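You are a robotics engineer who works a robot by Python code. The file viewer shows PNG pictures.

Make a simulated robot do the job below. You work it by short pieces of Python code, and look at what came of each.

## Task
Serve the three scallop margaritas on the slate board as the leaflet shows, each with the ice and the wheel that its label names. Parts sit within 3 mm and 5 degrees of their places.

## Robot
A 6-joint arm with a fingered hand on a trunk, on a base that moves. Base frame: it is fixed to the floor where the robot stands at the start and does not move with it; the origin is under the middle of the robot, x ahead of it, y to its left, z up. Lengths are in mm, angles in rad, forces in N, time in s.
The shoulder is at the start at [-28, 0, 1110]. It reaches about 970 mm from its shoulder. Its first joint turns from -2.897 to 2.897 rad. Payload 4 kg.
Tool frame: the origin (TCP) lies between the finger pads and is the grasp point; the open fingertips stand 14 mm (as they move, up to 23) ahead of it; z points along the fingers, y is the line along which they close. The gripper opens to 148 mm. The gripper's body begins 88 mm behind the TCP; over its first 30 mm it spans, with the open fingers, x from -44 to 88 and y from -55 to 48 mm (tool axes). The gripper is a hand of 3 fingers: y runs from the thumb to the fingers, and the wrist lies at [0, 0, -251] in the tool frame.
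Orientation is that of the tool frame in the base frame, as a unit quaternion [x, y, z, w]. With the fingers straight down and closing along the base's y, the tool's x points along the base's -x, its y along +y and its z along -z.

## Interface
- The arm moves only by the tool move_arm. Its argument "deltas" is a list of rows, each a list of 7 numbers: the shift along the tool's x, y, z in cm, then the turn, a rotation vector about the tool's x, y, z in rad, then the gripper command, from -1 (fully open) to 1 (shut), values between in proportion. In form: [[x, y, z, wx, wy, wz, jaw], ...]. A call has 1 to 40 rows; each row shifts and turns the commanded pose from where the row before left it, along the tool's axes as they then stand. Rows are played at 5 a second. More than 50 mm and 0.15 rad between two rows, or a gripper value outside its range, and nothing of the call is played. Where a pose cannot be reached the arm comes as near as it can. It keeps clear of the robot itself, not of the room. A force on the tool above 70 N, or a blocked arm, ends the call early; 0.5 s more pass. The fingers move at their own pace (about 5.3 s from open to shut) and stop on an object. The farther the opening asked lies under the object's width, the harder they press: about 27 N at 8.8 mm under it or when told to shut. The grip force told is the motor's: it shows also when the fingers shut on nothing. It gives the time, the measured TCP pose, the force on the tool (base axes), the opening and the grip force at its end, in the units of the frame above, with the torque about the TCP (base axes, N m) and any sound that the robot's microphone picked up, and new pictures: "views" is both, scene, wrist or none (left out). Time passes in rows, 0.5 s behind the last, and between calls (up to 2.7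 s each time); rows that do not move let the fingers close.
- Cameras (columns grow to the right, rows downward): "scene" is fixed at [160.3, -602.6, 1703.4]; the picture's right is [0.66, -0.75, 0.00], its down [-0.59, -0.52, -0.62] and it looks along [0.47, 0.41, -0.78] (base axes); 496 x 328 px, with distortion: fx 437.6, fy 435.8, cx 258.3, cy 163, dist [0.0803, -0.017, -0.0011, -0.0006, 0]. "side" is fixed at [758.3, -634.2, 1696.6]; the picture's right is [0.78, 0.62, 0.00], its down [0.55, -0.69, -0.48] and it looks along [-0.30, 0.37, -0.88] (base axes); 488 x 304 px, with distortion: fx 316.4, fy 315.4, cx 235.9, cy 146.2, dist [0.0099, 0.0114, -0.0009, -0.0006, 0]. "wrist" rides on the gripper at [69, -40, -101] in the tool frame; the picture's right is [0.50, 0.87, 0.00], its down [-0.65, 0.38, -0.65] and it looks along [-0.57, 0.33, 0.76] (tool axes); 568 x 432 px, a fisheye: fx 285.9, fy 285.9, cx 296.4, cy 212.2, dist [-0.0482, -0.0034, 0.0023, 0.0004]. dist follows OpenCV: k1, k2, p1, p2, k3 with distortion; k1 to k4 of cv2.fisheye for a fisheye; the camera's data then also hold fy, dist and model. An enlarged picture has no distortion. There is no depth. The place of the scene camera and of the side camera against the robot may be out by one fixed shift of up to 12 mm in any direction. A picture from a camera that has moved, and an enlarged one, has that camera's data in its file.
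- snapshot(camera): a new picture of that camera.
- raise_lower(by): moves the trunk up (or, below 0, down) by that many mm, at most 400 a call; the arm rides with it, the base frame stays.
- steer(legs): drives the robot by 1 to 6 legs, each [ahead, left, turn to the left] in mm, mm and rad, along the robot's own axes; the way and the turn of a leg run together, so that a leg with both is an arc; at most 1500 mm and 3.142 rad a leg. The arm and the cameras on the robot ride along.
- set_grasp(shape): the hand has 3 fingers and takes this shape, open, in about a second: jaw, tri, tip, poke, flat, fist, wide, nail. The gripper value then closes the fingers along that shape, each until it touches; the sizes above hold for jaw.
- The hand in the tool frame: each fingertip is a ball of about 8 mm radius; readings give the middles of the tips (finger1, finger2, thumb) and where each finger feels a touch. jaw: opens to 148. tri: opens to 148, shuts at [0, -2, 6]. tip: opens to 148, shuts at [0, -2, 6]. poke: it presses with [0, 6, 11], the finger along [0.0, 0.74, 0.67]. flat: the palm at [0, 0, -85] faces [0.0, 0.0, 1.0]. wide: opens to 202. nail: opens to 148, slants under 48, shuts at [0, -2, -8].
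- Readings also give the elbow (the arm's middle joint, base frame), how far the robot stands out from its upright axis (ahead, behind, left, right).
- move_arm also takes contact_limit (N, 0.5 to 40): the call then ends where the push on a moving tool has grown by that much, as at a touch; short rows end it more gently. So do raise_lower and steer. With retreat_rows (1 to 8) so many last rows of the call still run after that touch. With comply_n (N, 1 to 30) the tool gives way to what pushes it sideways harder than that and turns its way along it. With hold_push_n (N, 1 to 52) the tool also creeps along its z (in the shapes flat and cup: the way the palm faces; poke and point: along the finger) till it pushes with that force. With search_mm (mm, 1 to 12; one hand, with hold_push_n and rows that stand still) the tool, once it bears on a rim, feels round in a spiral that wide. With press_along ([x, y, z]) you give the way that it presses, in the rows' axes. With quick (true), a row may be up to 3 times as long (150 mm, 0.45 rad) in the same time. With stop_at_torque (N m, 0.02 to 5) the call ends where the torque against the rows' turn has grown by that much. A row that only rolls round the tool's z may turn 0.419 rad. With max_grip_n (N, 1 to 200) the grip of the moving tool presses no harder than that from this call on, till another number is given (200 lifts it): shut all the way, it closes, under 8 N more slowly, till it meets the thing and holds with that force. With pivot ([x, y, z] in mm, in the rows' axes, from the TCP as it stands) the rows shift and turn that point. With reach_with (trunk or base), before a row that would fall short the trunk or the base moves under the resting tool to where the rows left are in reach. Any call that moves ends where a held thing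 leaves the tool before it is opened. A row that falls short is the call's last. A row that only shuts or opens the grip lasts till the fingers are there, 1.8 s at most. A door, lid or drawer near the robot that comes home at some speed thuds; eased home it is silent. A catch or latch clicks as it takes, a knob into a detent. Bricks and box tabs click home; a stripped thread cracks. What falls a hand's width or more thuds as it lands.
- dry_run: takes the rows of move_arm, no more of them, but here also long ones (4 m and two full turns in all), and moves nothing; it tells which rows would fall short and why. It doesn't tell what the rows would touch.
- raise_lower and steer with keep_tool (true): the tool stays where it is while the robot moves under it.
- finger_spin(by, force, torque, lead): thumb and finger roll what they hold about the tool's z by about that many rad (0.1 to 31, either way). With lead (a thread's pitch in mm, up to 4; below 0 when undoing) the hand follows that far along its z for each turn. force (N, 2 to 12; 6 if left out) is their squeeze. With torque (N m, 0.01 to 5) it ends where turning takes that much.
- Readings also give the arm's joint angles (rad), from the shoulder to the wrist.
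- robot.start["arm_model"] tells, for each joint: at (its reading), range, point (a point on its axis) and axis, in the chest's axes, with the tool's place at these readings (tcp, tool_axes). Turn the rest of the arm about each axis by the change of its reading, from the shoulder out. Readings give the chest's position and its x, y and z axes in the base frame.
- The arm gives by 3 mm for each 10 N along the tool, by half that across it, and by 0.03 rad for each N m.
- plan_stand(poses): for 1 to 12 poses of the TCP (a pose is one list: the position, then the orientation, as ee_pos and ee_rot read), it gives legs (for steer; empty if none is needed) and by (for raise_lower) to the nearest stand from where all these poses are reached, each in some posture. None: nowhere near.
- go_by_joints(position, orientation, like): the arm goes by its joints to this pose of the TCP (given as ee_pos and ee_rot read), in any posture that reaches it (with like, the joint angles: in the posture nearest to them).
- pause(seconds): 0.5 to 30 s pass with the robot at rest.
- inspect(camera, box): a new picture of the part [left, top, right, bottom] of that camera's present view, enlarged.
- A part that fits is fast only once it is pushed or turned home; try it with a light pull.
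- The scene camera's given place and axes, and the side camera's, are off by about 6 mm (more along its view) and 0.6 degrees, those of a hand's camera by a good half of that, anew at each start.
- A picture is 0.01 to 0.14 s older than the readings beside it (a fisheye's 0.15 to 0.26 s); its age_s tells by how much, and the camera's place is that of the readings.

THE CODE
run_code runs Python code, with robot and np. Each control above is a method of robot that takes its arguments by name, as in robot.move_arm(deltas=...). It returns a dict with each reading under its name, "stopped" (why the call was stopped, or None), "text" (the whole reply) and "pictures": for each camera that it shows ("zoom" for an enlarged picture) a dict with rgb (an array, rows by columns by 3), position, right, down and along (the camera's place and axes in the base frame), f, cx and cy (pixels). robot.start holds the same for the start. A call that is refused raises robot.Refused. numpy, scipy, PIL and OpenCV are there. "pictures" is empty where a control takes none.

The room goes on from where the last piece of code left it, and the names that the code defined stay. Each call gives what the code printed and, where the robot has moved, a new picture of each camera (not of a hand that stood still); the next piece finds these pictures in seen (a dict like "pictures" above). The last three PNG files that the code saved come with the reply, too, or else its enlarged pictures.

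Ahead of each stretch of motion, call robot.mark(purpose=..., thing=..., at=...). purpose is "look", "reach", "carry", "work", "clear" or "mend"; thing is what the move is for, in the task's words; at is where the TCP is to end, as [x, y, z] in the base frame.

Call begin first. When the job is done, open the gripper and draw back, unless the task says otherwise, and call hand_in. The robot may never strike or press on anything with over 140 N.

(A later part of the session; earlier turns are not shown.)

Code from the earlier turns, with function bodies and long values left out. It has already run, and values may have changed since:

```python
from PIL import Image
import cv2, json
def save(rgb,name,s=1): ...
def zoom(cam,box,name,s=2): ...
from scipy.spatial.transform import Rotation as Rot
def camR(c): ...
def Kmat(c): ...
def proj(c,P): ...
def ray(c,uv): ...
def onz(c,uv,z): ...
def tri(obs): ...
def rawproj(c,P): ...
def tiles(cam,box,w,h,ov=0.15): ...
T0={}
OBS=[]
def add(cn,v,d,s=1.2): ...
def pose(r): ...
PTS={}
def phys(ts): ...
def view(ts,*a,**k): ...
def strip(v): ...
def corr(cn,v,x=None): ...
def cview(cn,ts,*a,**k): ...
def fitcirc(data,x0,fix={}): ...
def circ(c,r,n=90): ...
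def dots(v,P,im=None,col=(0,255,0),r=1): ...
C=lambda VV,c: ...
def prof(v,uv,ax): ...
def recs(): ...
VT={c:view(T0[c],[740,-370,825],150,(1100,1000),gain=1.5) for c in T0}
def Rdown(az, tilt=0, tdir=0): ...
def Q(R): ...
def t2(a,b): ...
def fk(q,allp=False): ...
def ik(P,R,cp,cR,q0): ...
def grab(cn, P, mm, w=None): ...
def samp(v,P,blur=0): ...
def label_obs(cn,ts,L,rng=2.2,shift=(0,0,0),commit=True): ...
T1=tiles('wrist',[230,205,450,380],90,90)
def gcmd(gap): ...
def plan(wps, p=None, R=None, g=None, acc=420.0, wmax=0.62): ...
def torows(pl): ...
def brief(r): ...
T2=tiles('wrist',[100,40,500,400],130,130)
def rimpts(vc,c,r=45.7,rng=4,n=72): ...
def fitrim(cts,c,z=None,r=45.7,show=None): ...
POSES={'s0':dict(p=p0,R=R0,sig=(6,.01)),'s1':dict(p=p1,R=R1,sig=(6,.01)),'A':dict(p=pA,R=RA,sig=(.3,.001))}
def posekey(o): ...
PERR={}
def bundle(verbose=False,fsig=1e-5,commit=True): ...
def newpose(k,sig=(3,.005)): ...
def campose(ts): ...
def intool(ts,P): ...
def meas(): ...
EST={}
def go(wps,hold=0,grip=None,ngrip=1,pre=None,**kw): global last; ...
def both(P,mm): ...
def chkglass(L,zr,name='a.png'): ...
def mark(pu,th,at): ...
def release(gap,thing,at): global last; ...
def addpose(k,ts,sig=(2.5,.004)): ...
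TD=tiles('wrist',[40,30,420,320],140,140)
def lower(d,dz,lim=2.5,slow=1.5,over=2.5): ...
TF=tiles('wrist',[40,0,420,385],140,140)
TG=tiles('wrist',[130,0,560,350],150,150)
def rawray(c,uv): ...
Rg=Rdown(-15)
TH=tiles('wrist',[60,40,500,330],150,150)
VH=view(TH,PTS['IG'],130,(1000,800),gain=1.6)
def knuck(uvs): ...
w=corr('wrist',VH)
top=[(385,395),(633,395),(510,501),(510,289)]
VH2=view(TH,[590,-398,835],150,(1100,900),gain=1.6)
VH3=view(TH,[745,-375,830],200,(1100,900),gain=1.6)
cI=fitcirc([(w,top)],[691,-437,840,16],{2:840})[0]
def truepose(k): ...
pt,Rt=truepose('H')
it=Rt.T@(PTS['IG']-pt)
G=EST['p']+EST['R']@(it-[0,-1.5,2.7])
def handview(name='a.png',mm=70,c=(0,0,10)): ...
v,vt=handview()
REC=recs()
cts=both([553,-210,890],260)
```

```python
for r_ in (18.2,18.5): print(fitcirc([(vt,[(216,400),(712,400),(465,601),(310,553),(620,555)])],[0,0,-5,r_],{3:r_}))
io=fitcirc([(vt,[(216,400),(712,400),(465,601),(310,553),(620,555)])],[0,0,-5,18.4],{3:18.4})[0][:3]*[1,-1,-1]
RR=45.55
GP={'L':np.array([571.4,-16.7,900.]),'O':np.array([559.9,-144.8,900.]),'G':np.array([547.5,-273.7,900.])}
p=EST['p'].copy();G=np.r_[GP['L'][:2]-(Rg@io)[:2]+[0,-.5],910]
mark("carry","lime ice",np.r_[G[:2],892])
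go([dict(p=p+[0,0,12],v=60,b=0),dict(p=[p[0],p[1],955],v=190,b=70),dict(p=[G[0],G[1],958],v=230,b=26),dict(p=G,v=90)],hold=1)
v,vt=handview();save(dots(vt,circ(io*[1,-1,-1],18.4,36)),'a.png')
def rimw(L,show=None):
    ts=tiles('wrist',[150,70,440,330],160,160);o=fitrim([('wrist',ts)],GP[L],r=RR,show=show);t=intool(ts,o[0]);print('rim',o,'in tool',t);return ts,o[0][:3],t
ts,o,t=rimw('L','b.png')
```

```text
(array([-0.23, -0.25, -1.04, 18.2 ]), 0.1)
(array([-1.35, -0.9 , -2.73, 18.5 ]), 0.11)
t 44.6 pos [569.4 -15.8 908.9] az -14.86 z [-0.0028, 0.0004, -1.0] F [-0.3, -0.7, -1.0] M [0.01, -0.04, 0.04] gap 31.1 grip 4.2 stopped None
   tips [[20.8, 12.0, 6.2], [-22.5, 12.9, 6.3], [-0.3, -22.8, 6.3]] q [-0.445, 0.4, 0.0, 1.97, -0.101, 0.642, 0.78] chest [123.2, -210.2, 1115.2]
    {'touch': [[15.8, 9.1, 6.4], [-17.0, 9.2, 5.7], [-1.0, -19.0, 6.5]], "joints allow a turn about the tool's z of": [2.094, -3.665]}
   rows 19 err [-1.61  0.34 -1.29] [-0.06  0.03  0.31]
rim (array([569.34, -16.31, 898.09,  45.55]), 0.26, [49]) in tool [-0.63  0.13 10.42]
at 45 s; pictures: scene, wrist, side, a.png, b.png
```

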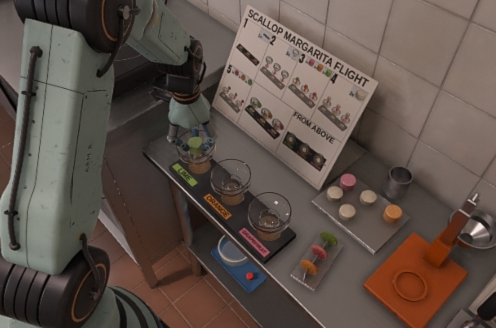

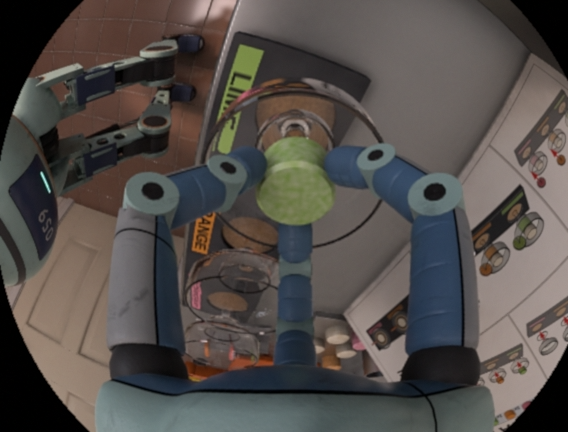

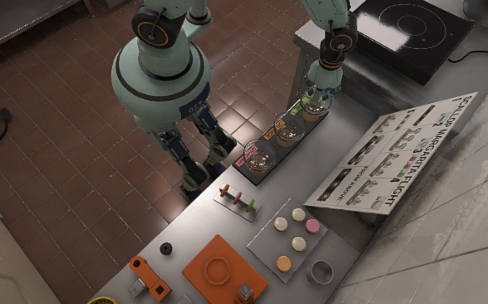

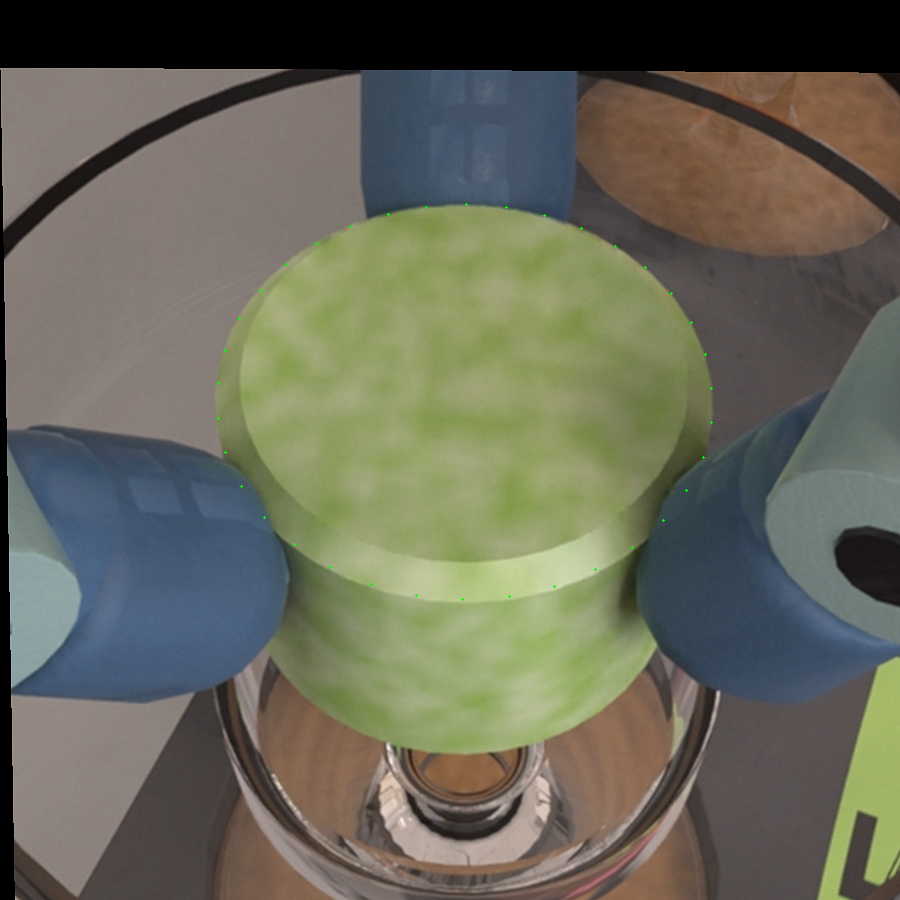

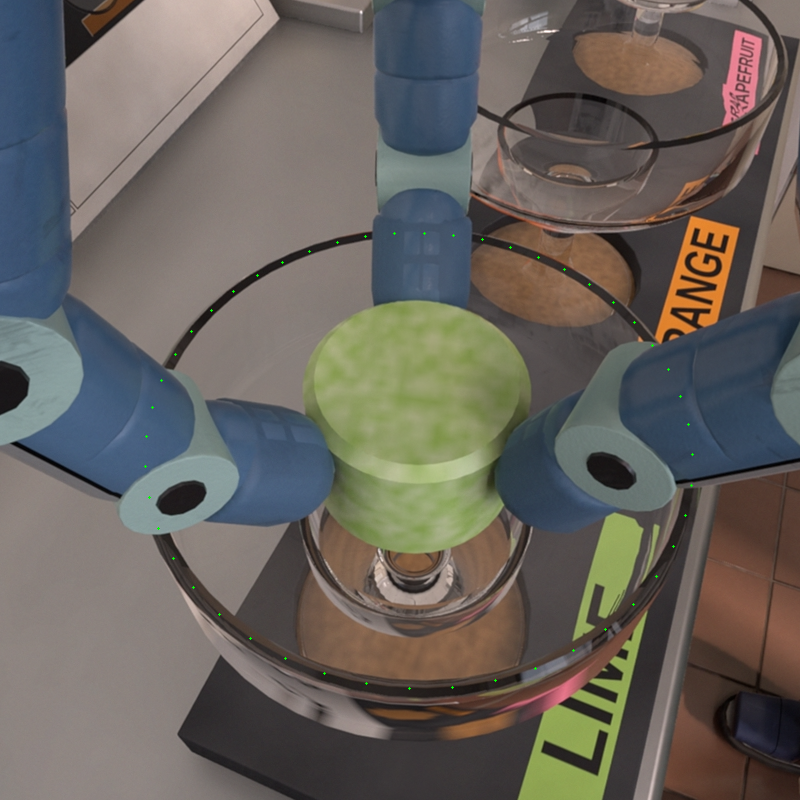

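```python
d=EST['R']@np.array([0.5,-0.7,0]);p=EST['p'].copy()
go([dict(p=p+[d[0],d[1],-5],v=24,b=2),dict(p=p+[d[0],d[1],-20.5],v=24)],contact_limit=2.5)
ts,o,t=rimw('L','b.png')
v,vt=handview();save(dots(vt,circ(io*[1,-1,-1],18.4,36)),'a.png')
```

```text
t 45.9 pos [569.6 -15.5 899.8] az -14.86 z [0.0032, 0.0024, -1.0] F [-0.3, -0.3, 0.9] M [-0.03, -0.02, -0.02] gap 31.9 grip 5.4 stopped stopped in row 4: the force on the tool changed by as much as was asked; the commanded pose now lies on the row's line, as far along as the tool got
   tips [[19.7, 12.4, 5.9], [-22.5, 12.9, 6.3], [-0.3, -22.8, 6.3]] q [-0.445, 0.415, 0.0, 1.974, -0.105, 0.621, 0.784] chest [123.0, -210.3, 1115.2]
    {'touch': [[16.2, 8.8, 5.7], [-17.7, 7.9, 6.1], [-1.1, -17.1, 6.1]], "joints allow a turn about the tool's z of": [2.094, -3.665], 'stopped in row 4': "the force on the tool changed by as much as was asked; the commanded pose now lies on the row's line, as far along as the tool got"}
   rows 5 err [-0.49  0.13 10.54] [ 0.05 -0.2   0.15]
rim (array([570.17, -15.97, 899.86,  45.55]), 0.31, [48]) in tool [-0.86  1.26 -0.48]
at 46 s; pictures: scene, wrist, side, b.png, a.png
```

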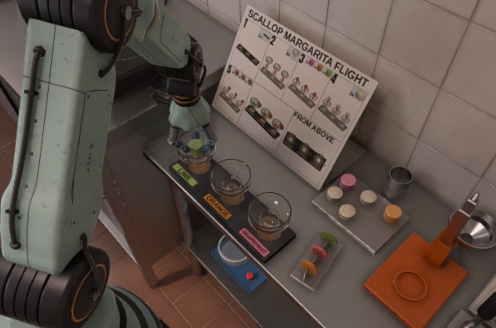

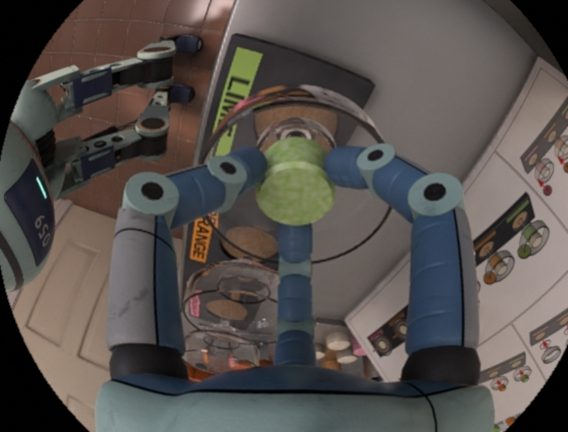

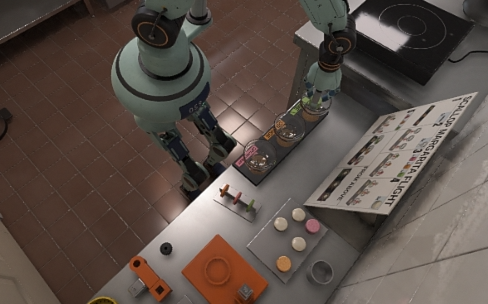

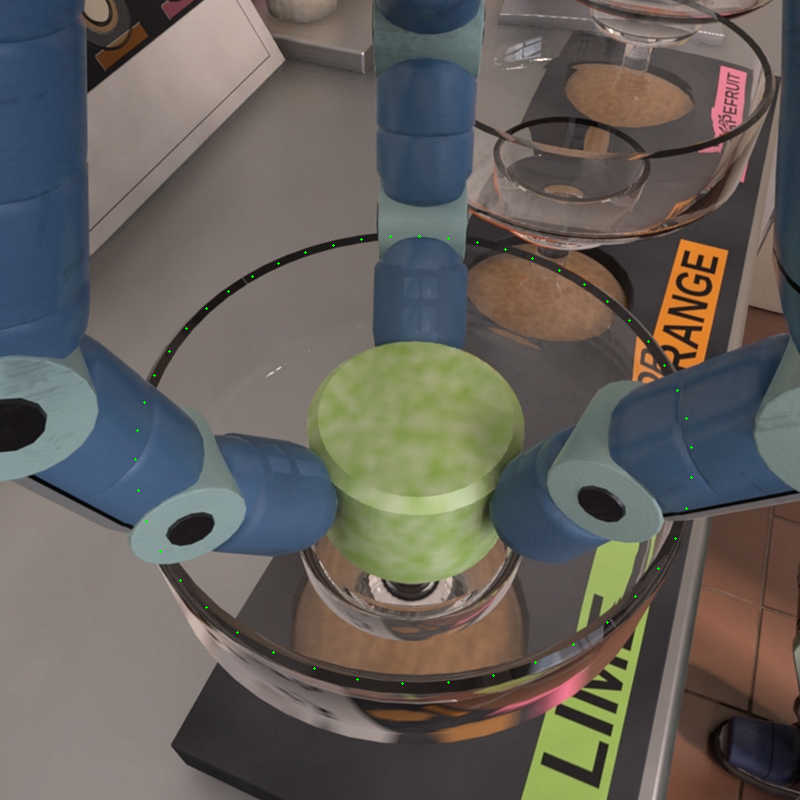

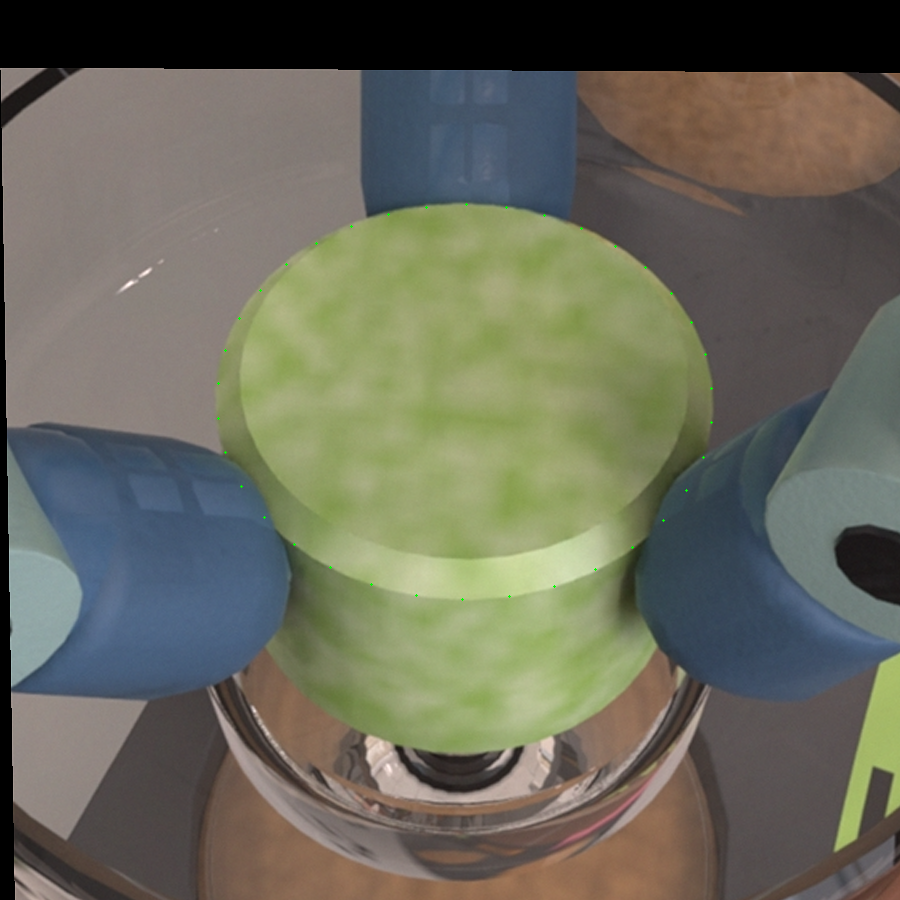

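```python
cts=both([571,-16,880],150)
o=fitrim(cts,GP['L'],r=RR);print(o);GP['L']=o[0][:3]
vs=[cview(cn,t_,[571,-16,880],70,(800,800),gain=1.8) for cn,t_ in cts]
save(np.hstack([dots(v_,circ(GP['L']-[0,0,29],20.5,36),col=(255,0,0)) for v_ in vs]),'a.png')
im=dots(vt,circ((t+[0,0,29])*[1,-1,-1],20.5,60),col=(255,0,0));im=dots(vt,circ((io+[0,0,26])*[1,-1,-1],18.4,36),im);save(im,'b.png')
```

```text
(array([570.88, -16.88, 900.09,  45.55]), 0.31, [50, 55])
at 46 s; pictures: a.png, b.png
```

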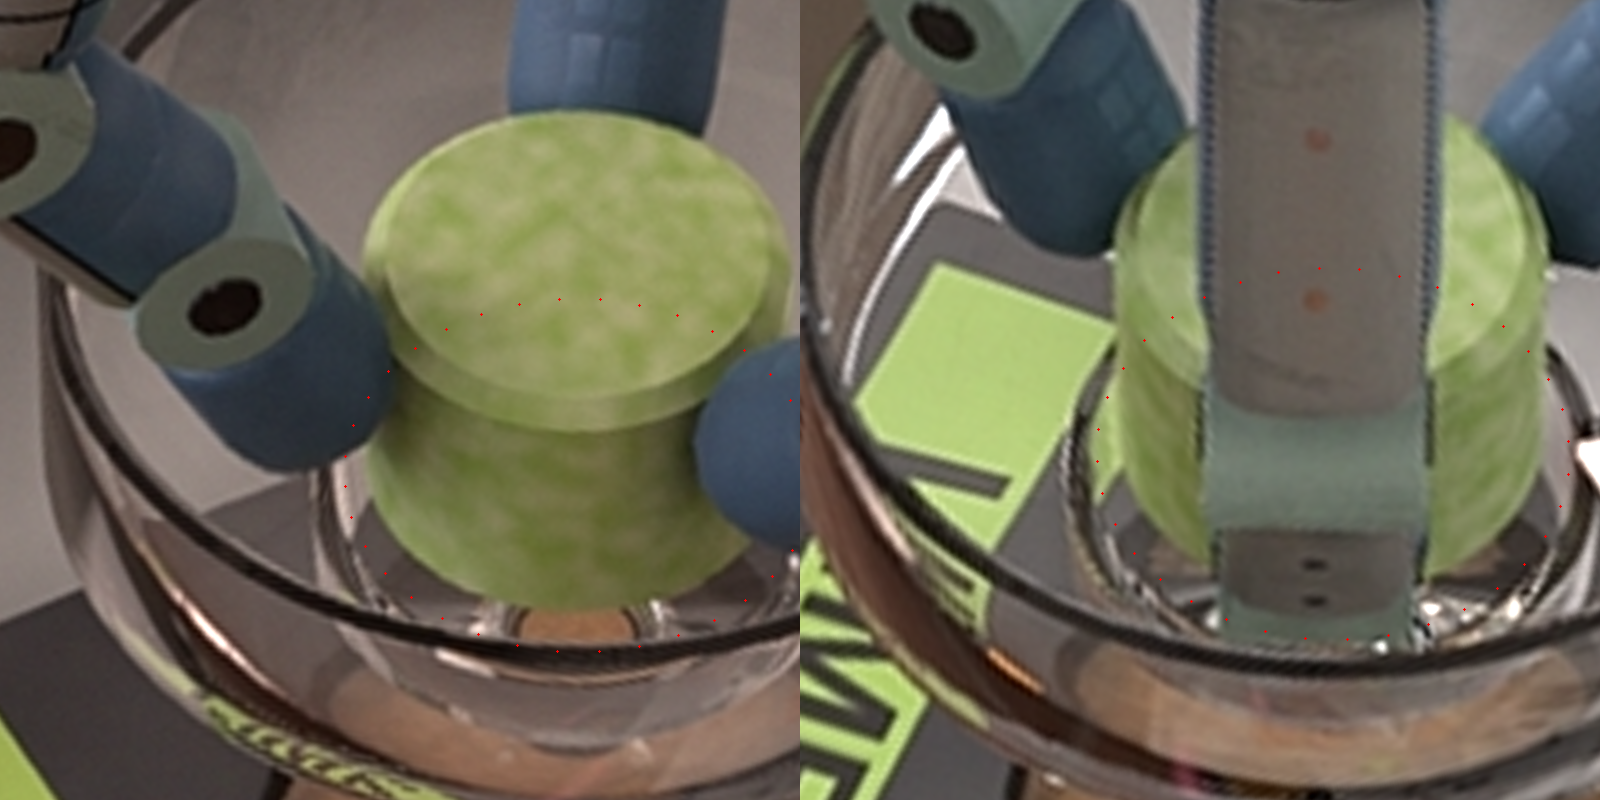

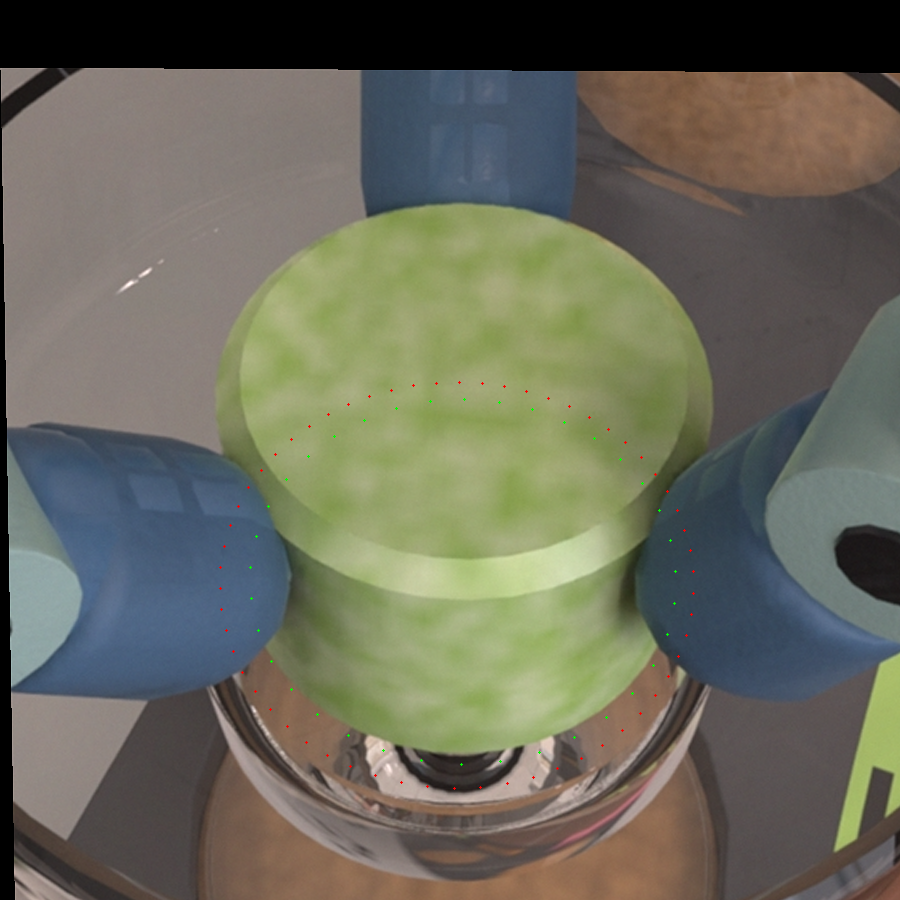

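```python
r=robot.pause(seconds=0.6);print(r['mean force'] if 'mean force' in r else r['text'],r['moment'],r['gripper_force'],r['finger_gap'])
print('ring',fitcirc([(vs[0],[(362,265),(795,270),(578,432),(450,398),(690,405)]),(vs[1],[(314,240),(750,245),(390,380),(650,385)])],[571,-16,897,18.5]))
print('top',fitcirc([(vs[0],[(385,250),(771,252),(578,396),(578,110)]),(vs[1],[(337,225),(728,228),(390,335),(650,350)])],[571,-16,899,16.5]))
print('bottom',fitcirc([(vs[0],[(578,611),(420,550),(745,545),(500,598),(660,598)]),(vs[1],[(325,460),(395,562),(650,565),(735,460)])],[571,-16,872,18.5],{3:18.5}))
print('well lip outer',fitcirc([(vs[0],[(309,480),(578,685),(350,590)]),(vs[1],[(261,465),(300,580),(740,625),(780,385)])],[571,-16,870,23]))
print('wrist bottom',fitcirc([(vt,[(460,754),(300,690),(620,688),(380,740),(540,739)])],[0,0,-27,18.5],{3:18.5}))
print('wrist lip outer',fitcirc([(vt,[(458,832),(208,688),(710,686),(300,785),(615,785)])],[0,0,-30,23.2],{3:23.2}))
```

```text
[-0.32, 0.1, 0.79] [-0.04, 0.0, -0.02] 4.6 31.7
ring (array([570.43, -16.82, 898.3 ,  18.54]), 0.39)
top (array([570.42, -16.75, 900.33,  16.45]), 0.31)
bottom (array([570.46, -17.39, 875.14,  18.5 ]), 0.3)
well lip outer (array([571.26, -17.27, 869.6 ,  23.83]), 0.51)
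wrist bottom (array([ -3.44,  -2.54, -32.43,  18.5 ]), 0.03)
wrist lip outer (array([  0.36,  -0.38, -27.08,  23.2 ]), 0.11)
at 46 s; pictures: scene, wrist, side
```

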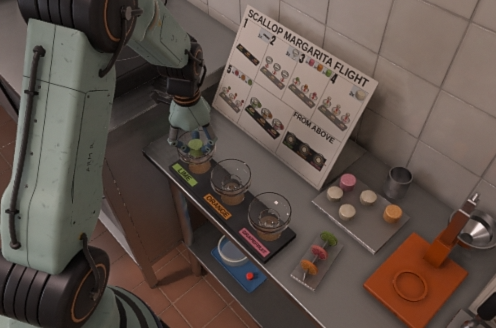

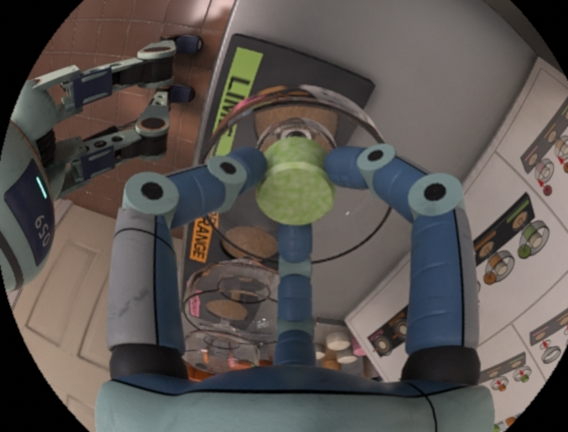

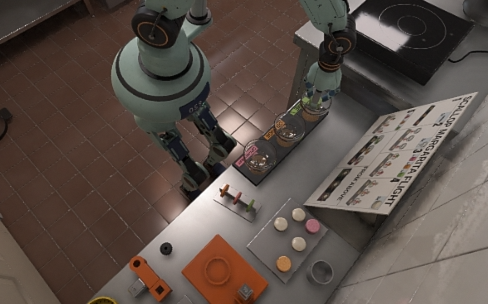

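```python
LP=np.array([PTS[k] for k in('PBL','PBM','PBR','PMM','PMR','PTR')]);lc=LP.mean(0);ln=np.linalg.svd(LP-lc)[2][2];ln*=np.sign(ln[2])
lu=np.cross([0,0,1.],ln);lu/=np.linalg.norm(lu);lu*=-np.sign(lu[1]);lv=np.cross(ln,lu);print(ln,lu,lv,(LP-lc)@ln)
def leaf(cn,ts,c,w,h,ppm,gain=1.8):
    v=cview(cn,ts,c,max(w,h)*1.6,(1800,1800),gain=gain)
    U,V=np.meshgrid(np.arange(-w/2,w/2,1/ppm),np.arange(h/2,-h/2,-1/ppm))
    return samp(v,c+U[...,None]*lu+V[...,None]*lv).astype(np.uint8)
cm=(PTS['PBL']+PTS['PMM'])/2
save(leaf('scene',T0['scene'],cm,150,110,9),'a.png')
save(leaf('wrist',T2,cm,150,110,9),'b.png')
save(leaf('wrist',T2,PTS['PBL']-45*lu+50*lv,100,90,12),'c.png')
```

```text
[-0.86  0.07  0.5 ] [-0.08 -1.    0.  ] [ 0.5  -0.04  0.86] [-0.13 -0.16 -0.26  0.4   0.61 -0.45]
at 46 s; pictures: a.png, b.png, c.png
```

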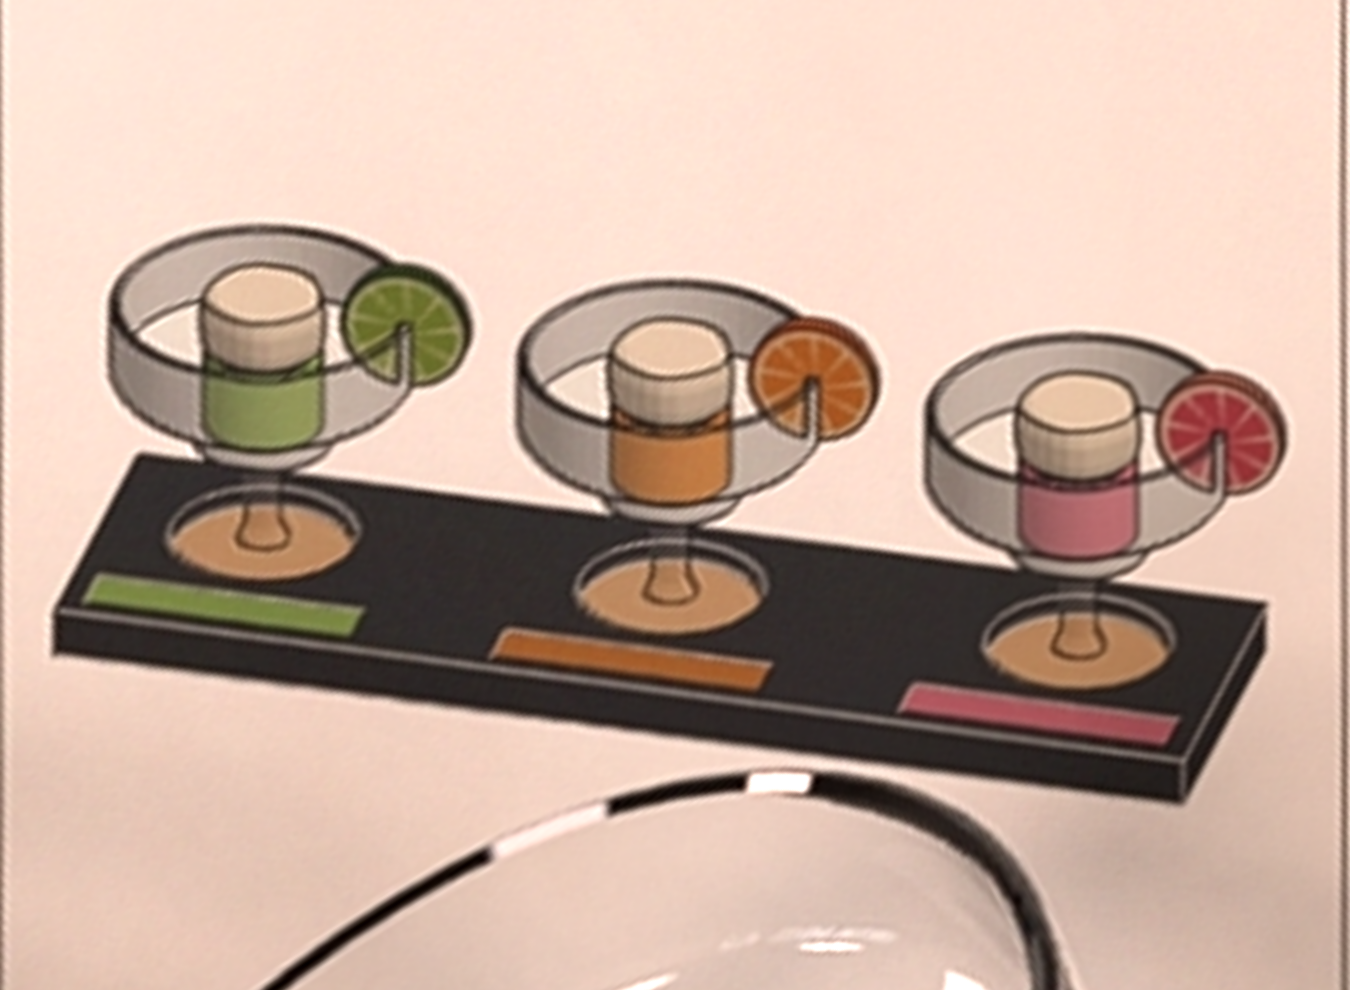

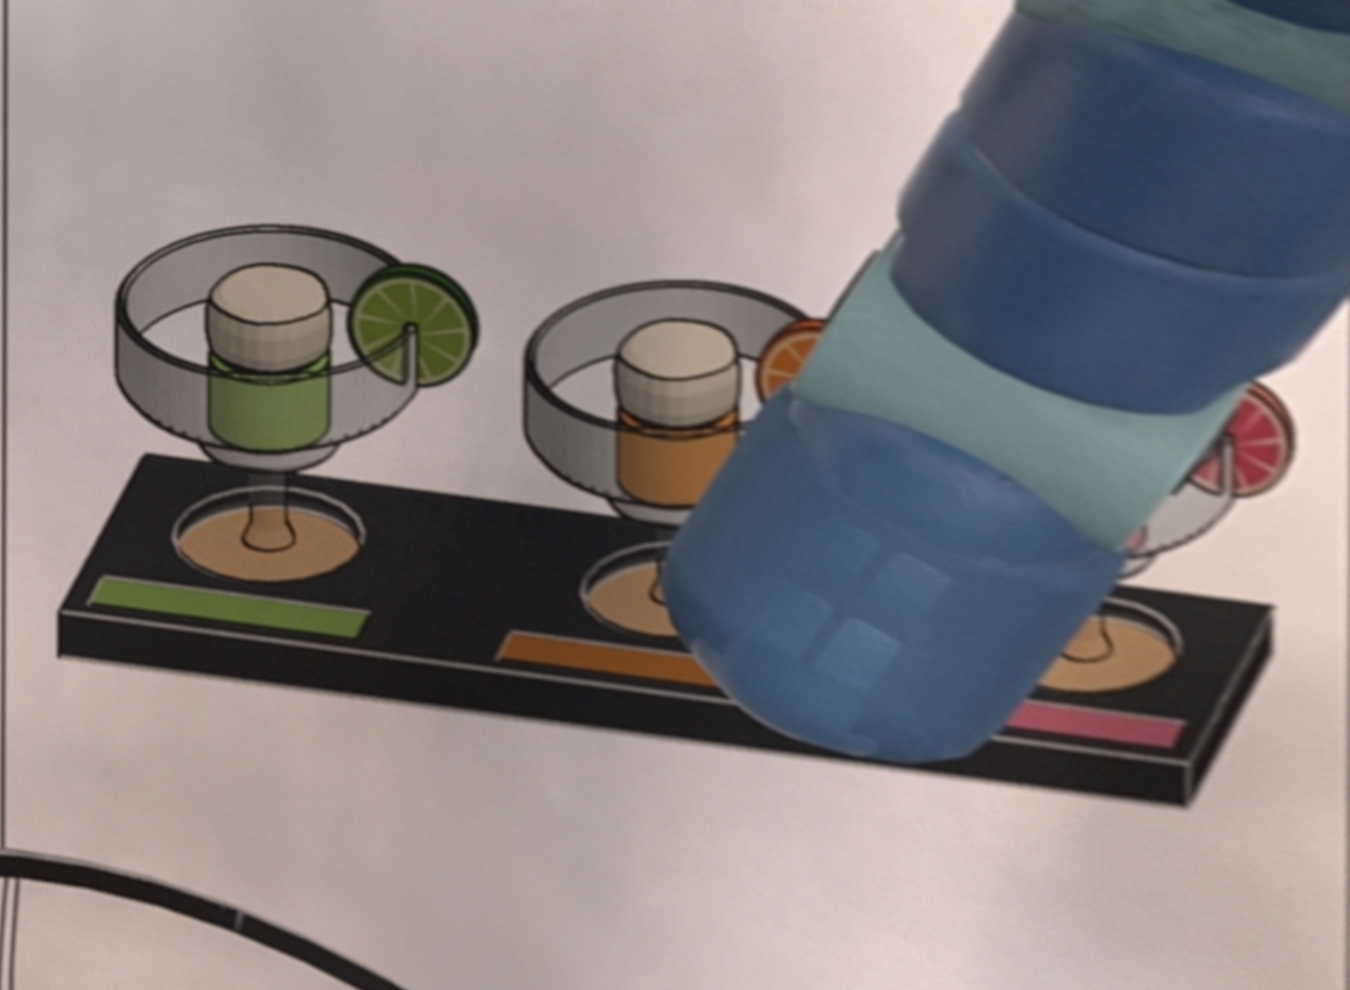

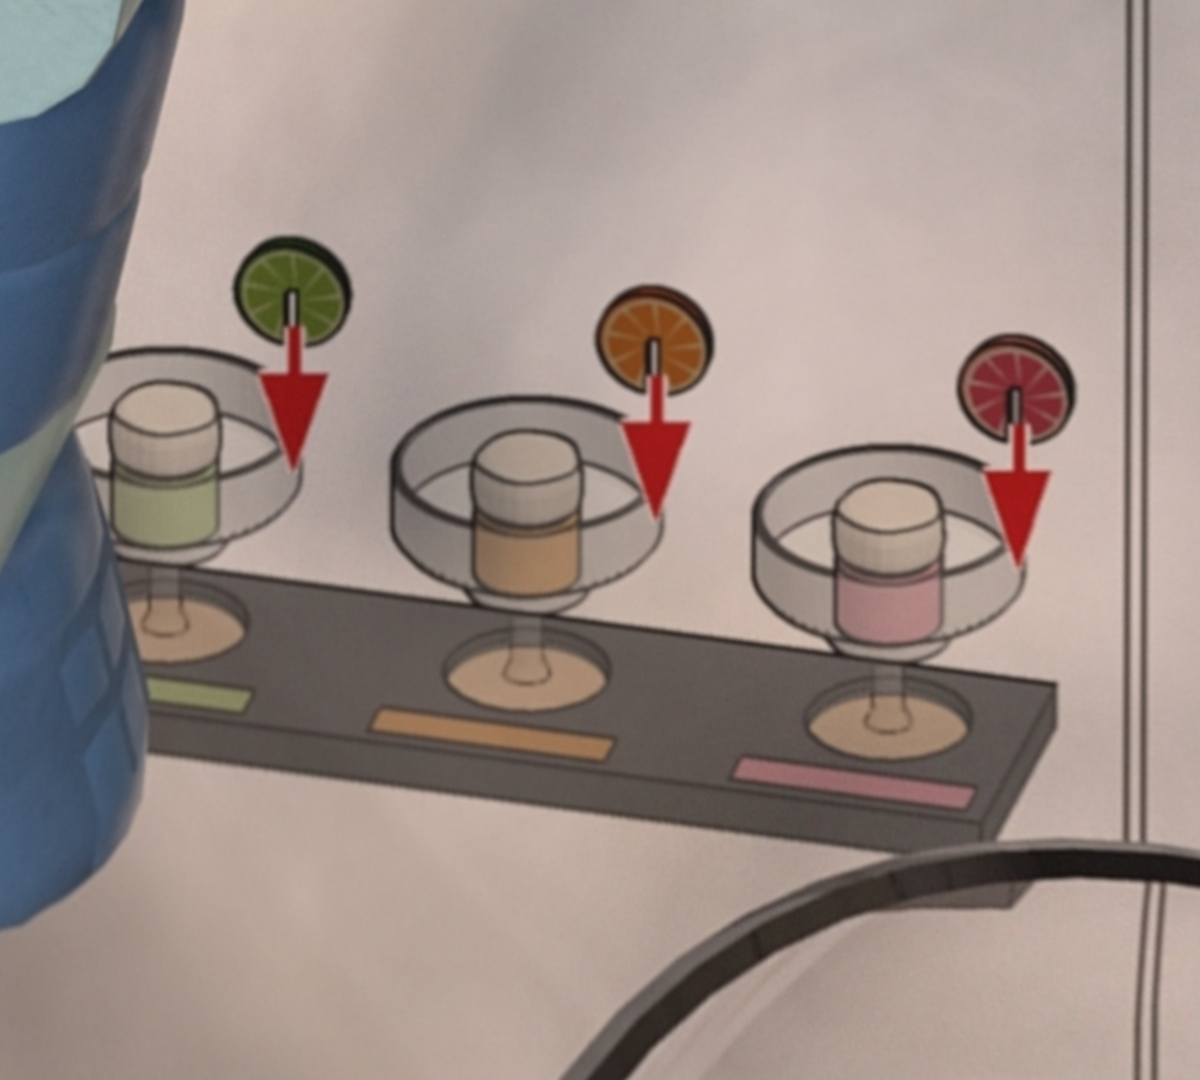

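```python
print('tray z',PTS['TFL'])
VI={c:cview(c,T0[c],PTS['IG']-[0,0,12],60,(520,600),gain=1.6) for c in T0}
VI['w1']=cview('wrist',T1,PTS['IG']-[0,0,12],60,(520,600),gain=1.6)
def greenmask(im):
    im=cv2.GaussianBlur(im.astype(np.float32),(0,0),1.2);return (im[...,1]-im[...,2])/(im.sum(2)+1)
def outline(v,thr=0.065):
    m=(greenmask(v['rgb'])>thr).astype(np.uint8);cs_,_=cv2.findContours(m,cv2.RETR_EXTERNAL,cv2.CHAIN_APPROX_NONE);return max(cs_,key=cv2.contourArea)[:,0]
ims=[]
for k,v_ in VI.items():
    o_=outline(v_);top_=o_[o_[:,1].argmin()];bot=o_[o_[:,1].argmax()];xm=(o_[:,0].min()+o_[:,0].max())/2
    P=onz(v_,(xm,top_[1]),840);u=P-v_['position'];u[2]=0;u/=np.linalg.norm(u);cen=P-16.5*u
    o0,d0=ray(v_,(xm,bot[1]));B=o0+d0*((cen-18.5*u-o0)@u)/(d0@u);print(k,cen,'bottom edge z',B[2])
    im=v_['rgb'].copy();im[o_[::6,1],o_[::6,0]]=(255,0,0);ims.append(im)
save(np.hstack(ims[:3]),'a.png')
vw=cview('wrist',TF,PTS['IG']-[0,0,12],55,(800,800),gain=2);vw2=cview('wrist',TG,PTS['IG']-[0,0,12],55,(800,800),gain=2);save(np.hstack([vw['rgb'],vw2['rgb']]),'b.png')
cm2=(PTS['PBM']+PTS['PMR'])/2
save(leaf('wrist',TD,cm2-10*lv,150,70,10),'c.png')
```

```text
tray z [ 679.56 -296.42  810.86]
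scene [ 691.14 -436.    840.  ] bottom edge z 794.5914466512276
side [ 689.86 -437.51  840.  ] bottom edge z 792.3481069179429
wrist [ 727.1  -440.96  840.  ] bottom edge z 786.2592403293439
w1 [ 692.26 -439.86  840.  ] bottom edge z 799.325632797867
at 46 s; pictures: a.png, b.png, c.png
```

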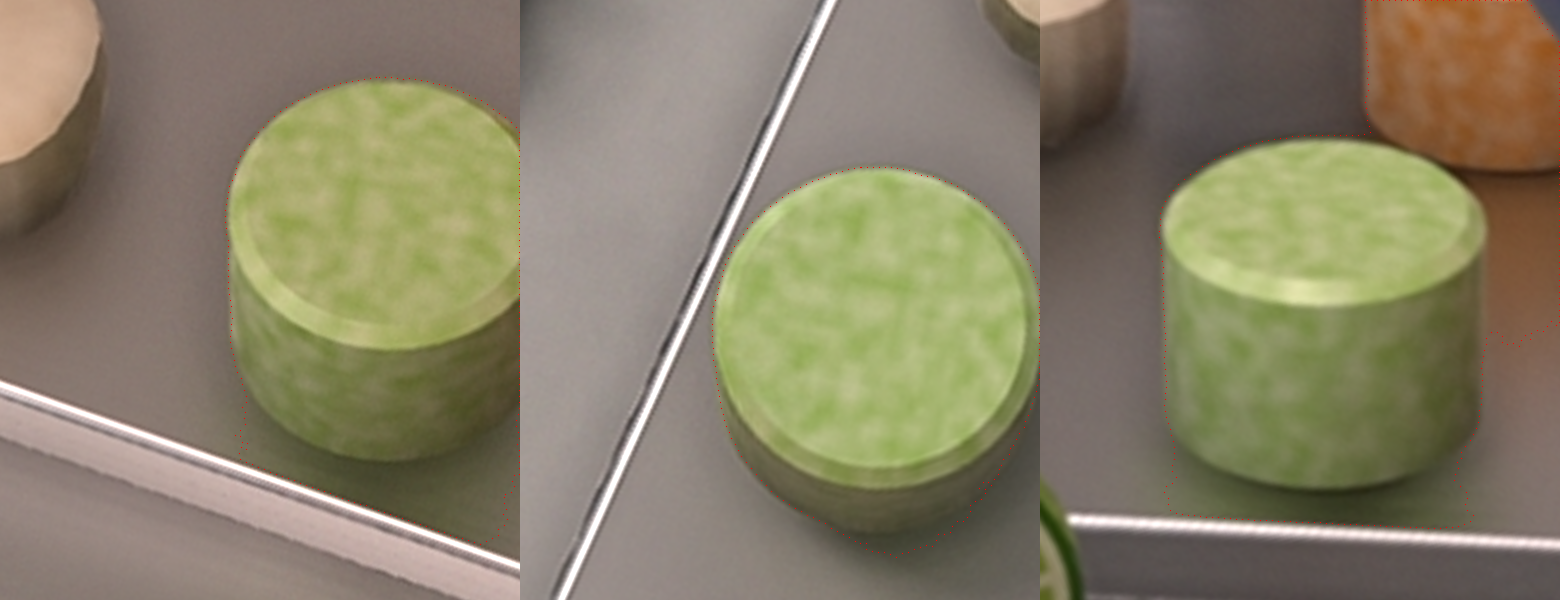

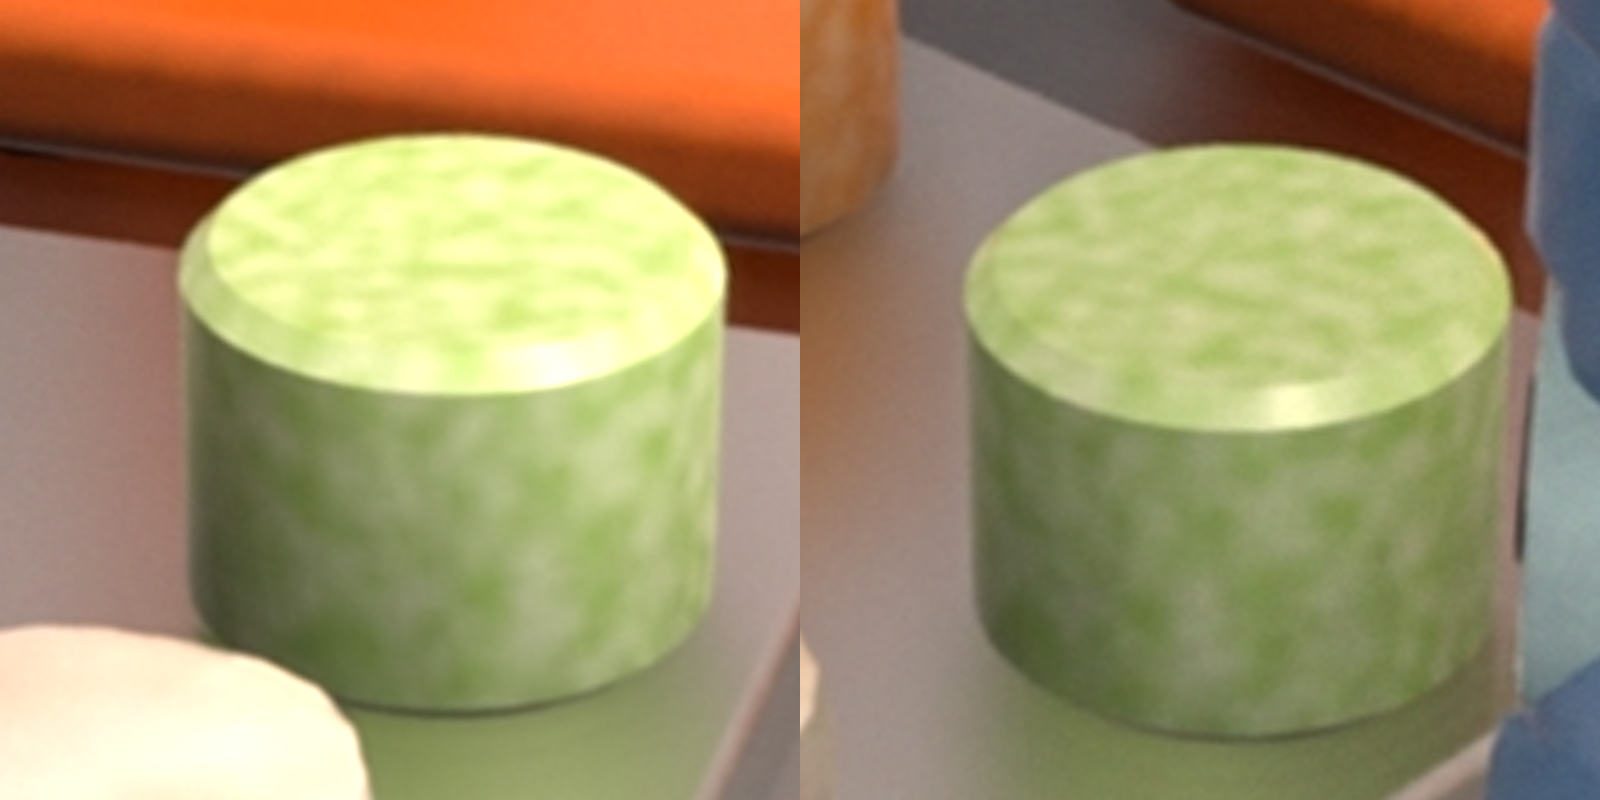

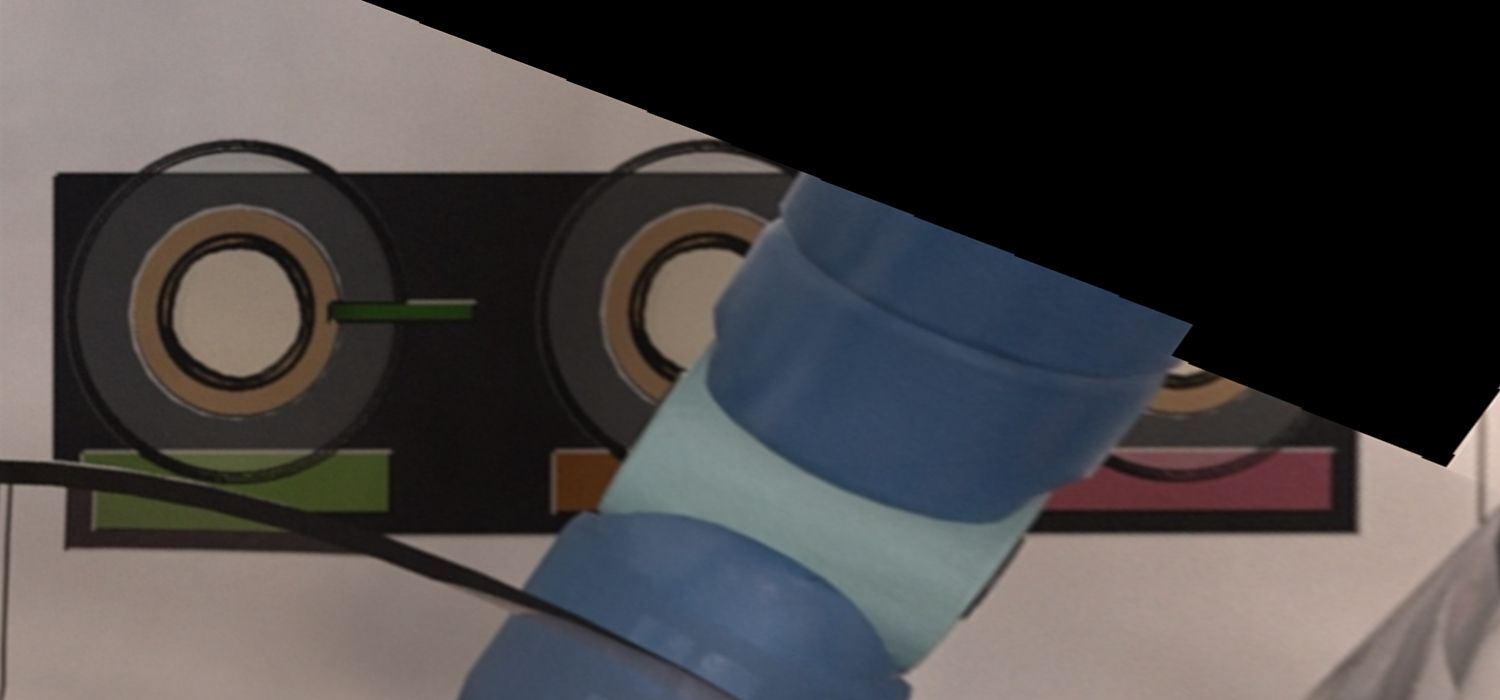

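```python
def register(ts,L):
    o=fitrim([('wrist',ts)],GP[L],r=RR)[0][:3];return GP[L]-o
def shifted(v,sh): o=dict(v);o['position']=v['position']+sh;return o
print('free r',fitrim(cts,GP['L'],r=None))
sh=register(ts,'L');print(sh)
vw=shifted(v,sh)
print('3cam rim',fitcirc([(x,rimpts(x,GP['L'],RR,1.2)) for x in [cview(cn,t_,GP['L'],135,(800,800),gain=1.5) for cn,t_ in cts]+[shifted(cview('wrist',ts,GP['L'],135,(800,800),gain=1.5),sh)]],np.r_[GP['L'],RR]))
B=[(vs[0],[(578,611),(420,550),(745,545),(500,598),(660,598)]),(vs[1],[(325,460),(395,562),(650,565),(735,460)]),(vw,[(460,754),(300,690),(620,688),(380,740),(540,739)])]
print('bottom',fitcirc(B,[571,-16,872,18.5],{3:18.5}),fitcirc(B,[571,-16,872,18.5]))
print('ring',fitcirc([(vs[0],[(362,265),(795,270),(578,432),(450,398),(690,405)]),(vs[1],[(314,240),(750,245),(390,380),(650,385)]),(vw,[(215,400),(712,400),(465,599),(310,551),(620,552)])],[571,-16,897,18.5]))
print('lip',fitcirc([(vs[0],[(309,480),(578,685)]),(vs[1],[(261,465),(300,580)]),(vw,[(458,832),(208,688),(710,686),(300,785),(615,785)])],[571,-16,870,23]))
print(GP['L'])
import os;print(sorted(os.listdir('.'))[-12:])
```

```text
free r (array([570.87, -16.85, 900.08,  45.57]), 0.32, [50, 55])
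[ 0.72 -0.91  0.21]
3cam rim (array([570.87, -16.87, 900.09,  45.57]), 0.31)
bottom (array([570.58, -16.6 , 874.24,  18.5 ]), 0.3) (array([570.59, -16.49, 873.48,  18.08]), 0.25)
ring (array([570.38, -16.73, 898.1 ,  18.46]), 0.32)
lip (array([570.88, -16.92, 870.19,  23.69]), 0.2)
[570.88 -16.88 900.09]
['.link', '.mark', '.new', '.shown', 'a.png', 'b.png', 'c.png', 'now.json', 'pics', 'printed.txt']
at 46 s; pictures: none, as the robot has not moved
```

```python
fs=sorted(os.listdir('pics'));print(fs[-45:])
I=leaf('wrist',TD,cm2-10*lv,150,70,10).astype(float).sum(2)
yy,xx=np.mgrid[:700,:1500];rr=np.hypot(xx-237.5,yy-311.5);an=np.degrees(np.arctan2(yy-311.5,xx-237.5))
print([(r_,int(I[(np.abs(rr-r_)<.5)&(np.abs(an)>20)].mean())) for r_ in range(58,88)])
print([(r_,int(I[(np.abs(rr-r_)<.5)&(np.abs(an+90)<20)].mean())) for r_ in range(154,176)])
```

```text
['318_zoom.png', '319_zoom.json', '319_zoom.png', '320_scene.json', '320_scene.png', '320_side.json', '320_side.png', '320_wrist.json', '320_wrist.png', '322_wrist.json', '322_wrist.png', '323_zoom.json', '323_zoom.png', '324_zoom.json', '324_zoom.png', '325_zoom.json', '325_zoom.png', '326_zoom.json', '326_zoom.png', '327_zoom.json', '327_zoom.png', '328_scene.json', '328_scene.png', '328_side.json', '328_side.png', '328_wrist.json', '328_wrist.png', '329_scene.json', '329_scene.png', '330_zoom.json', '330_zoom.png', '331_zoom.json', '331_zoom.png', '332_side.json', '332_side.png', '333_zoom.json', '333_zoom.png', '334_zoom.json', '334_zoom.png', '336_scene.json', '336_scene.png', '336_side.json', '336_side.png', '336_wrist.json', '336_wrist.png']
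[(58, 373), (59, 371), (60, 364), (61, 347), (62, 311), (63, 261), (64, 203), (65, 147), (66, 104), (67, 78), (68, 71), (69, 78), (70, 91), (71, 102), (72, 105), (73, 98), (74, 83), (75, 68), (76, 59), (77, 63), (78, 81), (79, 113), (80, 151), (81, 184), (82, 210), (83, 225), (84, 232), (85, 234), (86, 234), (87, 233)]
[(154, 377), (155, 380), (156, 380), (157, 368), (158, 331), (159, 265), (160, 185), (161, 122), (162, 100), (163, 108), (164, 116), (165, 107), (166, 92), (167, 83), (168, 81), (169, 81), (170, 94), (171, 143), (172, 226), (173, 318), (174, 388), (175, 427)]
at 46 s; pictures: none, as the robot has not moved
```

```python
z_=zoom('wrist',[225,105,365,245],None)
hv=[f for f in sorted(os.listdir('pics')) if f.endswith('zoom.json') and abs(json.load(open('pics/'+f))['f']-z_['f'])<.2 and abs(json.load(open('pics/'+f))['cx']-z_['cx'])<.2]
print(hv)
ims=[np.array(Image.open('pics/'+f.replace('json','png')).convert('RGB')) for f in hv]
def hvt(im):
    t_=dict(z_);t_['rgb']=im;p,R=campose(t_)
    return cview('wrist',[t_],p+R@np.array([0,0,10.]),70,(900,900),up=-R[:,2],gain=1.6)['rgb']
H_=[hvt(i) for i in ims]
def shiftat(a,b,c,s=45):
    g=lambda im:(lambda x:cv2.GaussianBlur(x,(0,0),2)-cv2.GaussianBlur(x,(0,0),12))(np.log(im[...,2].astype(np.float32)+5))
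    A=g(a)[c[1]-s:c[1]+s,c[0]-s:c[0]+s];M=np.array([[1,0,c[0]-s],[0,1,c[1]-s]],np.float32)
    cc,M=cv2.findTransformECC(A,g(b),M,cv2.MOTION_TRANSLATION,(3,100,1e-5),None,1);return np.round([M[0,2]-c[0]+s,M[1,2]-c[1]+s,cc],2)
for c in [(465,265),(465,380),(465,500),(305,385),(625,385),(465,655),(465,745),(465,590)]: print(c,shiftat(H_[0],H_[1],c),shiftat(H_[1],H_[-1],c))
```

```text
['300_zoom.json', '315_zoom.json', '327_zoom.json', '337_zoom.json']
(465, 265) [ 0.65 -0.9   0.98] [ 0.93 -1.38  0.99]
(465, 380) [-0.65  0.68  0.99] [ 0.51 -3.55  0.99]
(465, 500) [-2.27  1.52  0.97] [-0.34 -4.95  0.98]
(305, 385) [-0.51 -0.51  0.99] [ 0.4  -3.66  0.99]
(625, 385) [-0.88  0.75  0.97] [-0.38 -3.24  0.98]
(465, 655) [-1.76 -0.34  0.97] [-0.82 -3.56  0.98]
(465, 745) [-3.65 -0.98  0.3 ] [-16.94  -0.14   0.45]
(465, 590) [-3.17  1.55  0.95] [-0.04 -5.71  0.99]
at 46 s; pictures: 337_zoom.png
```

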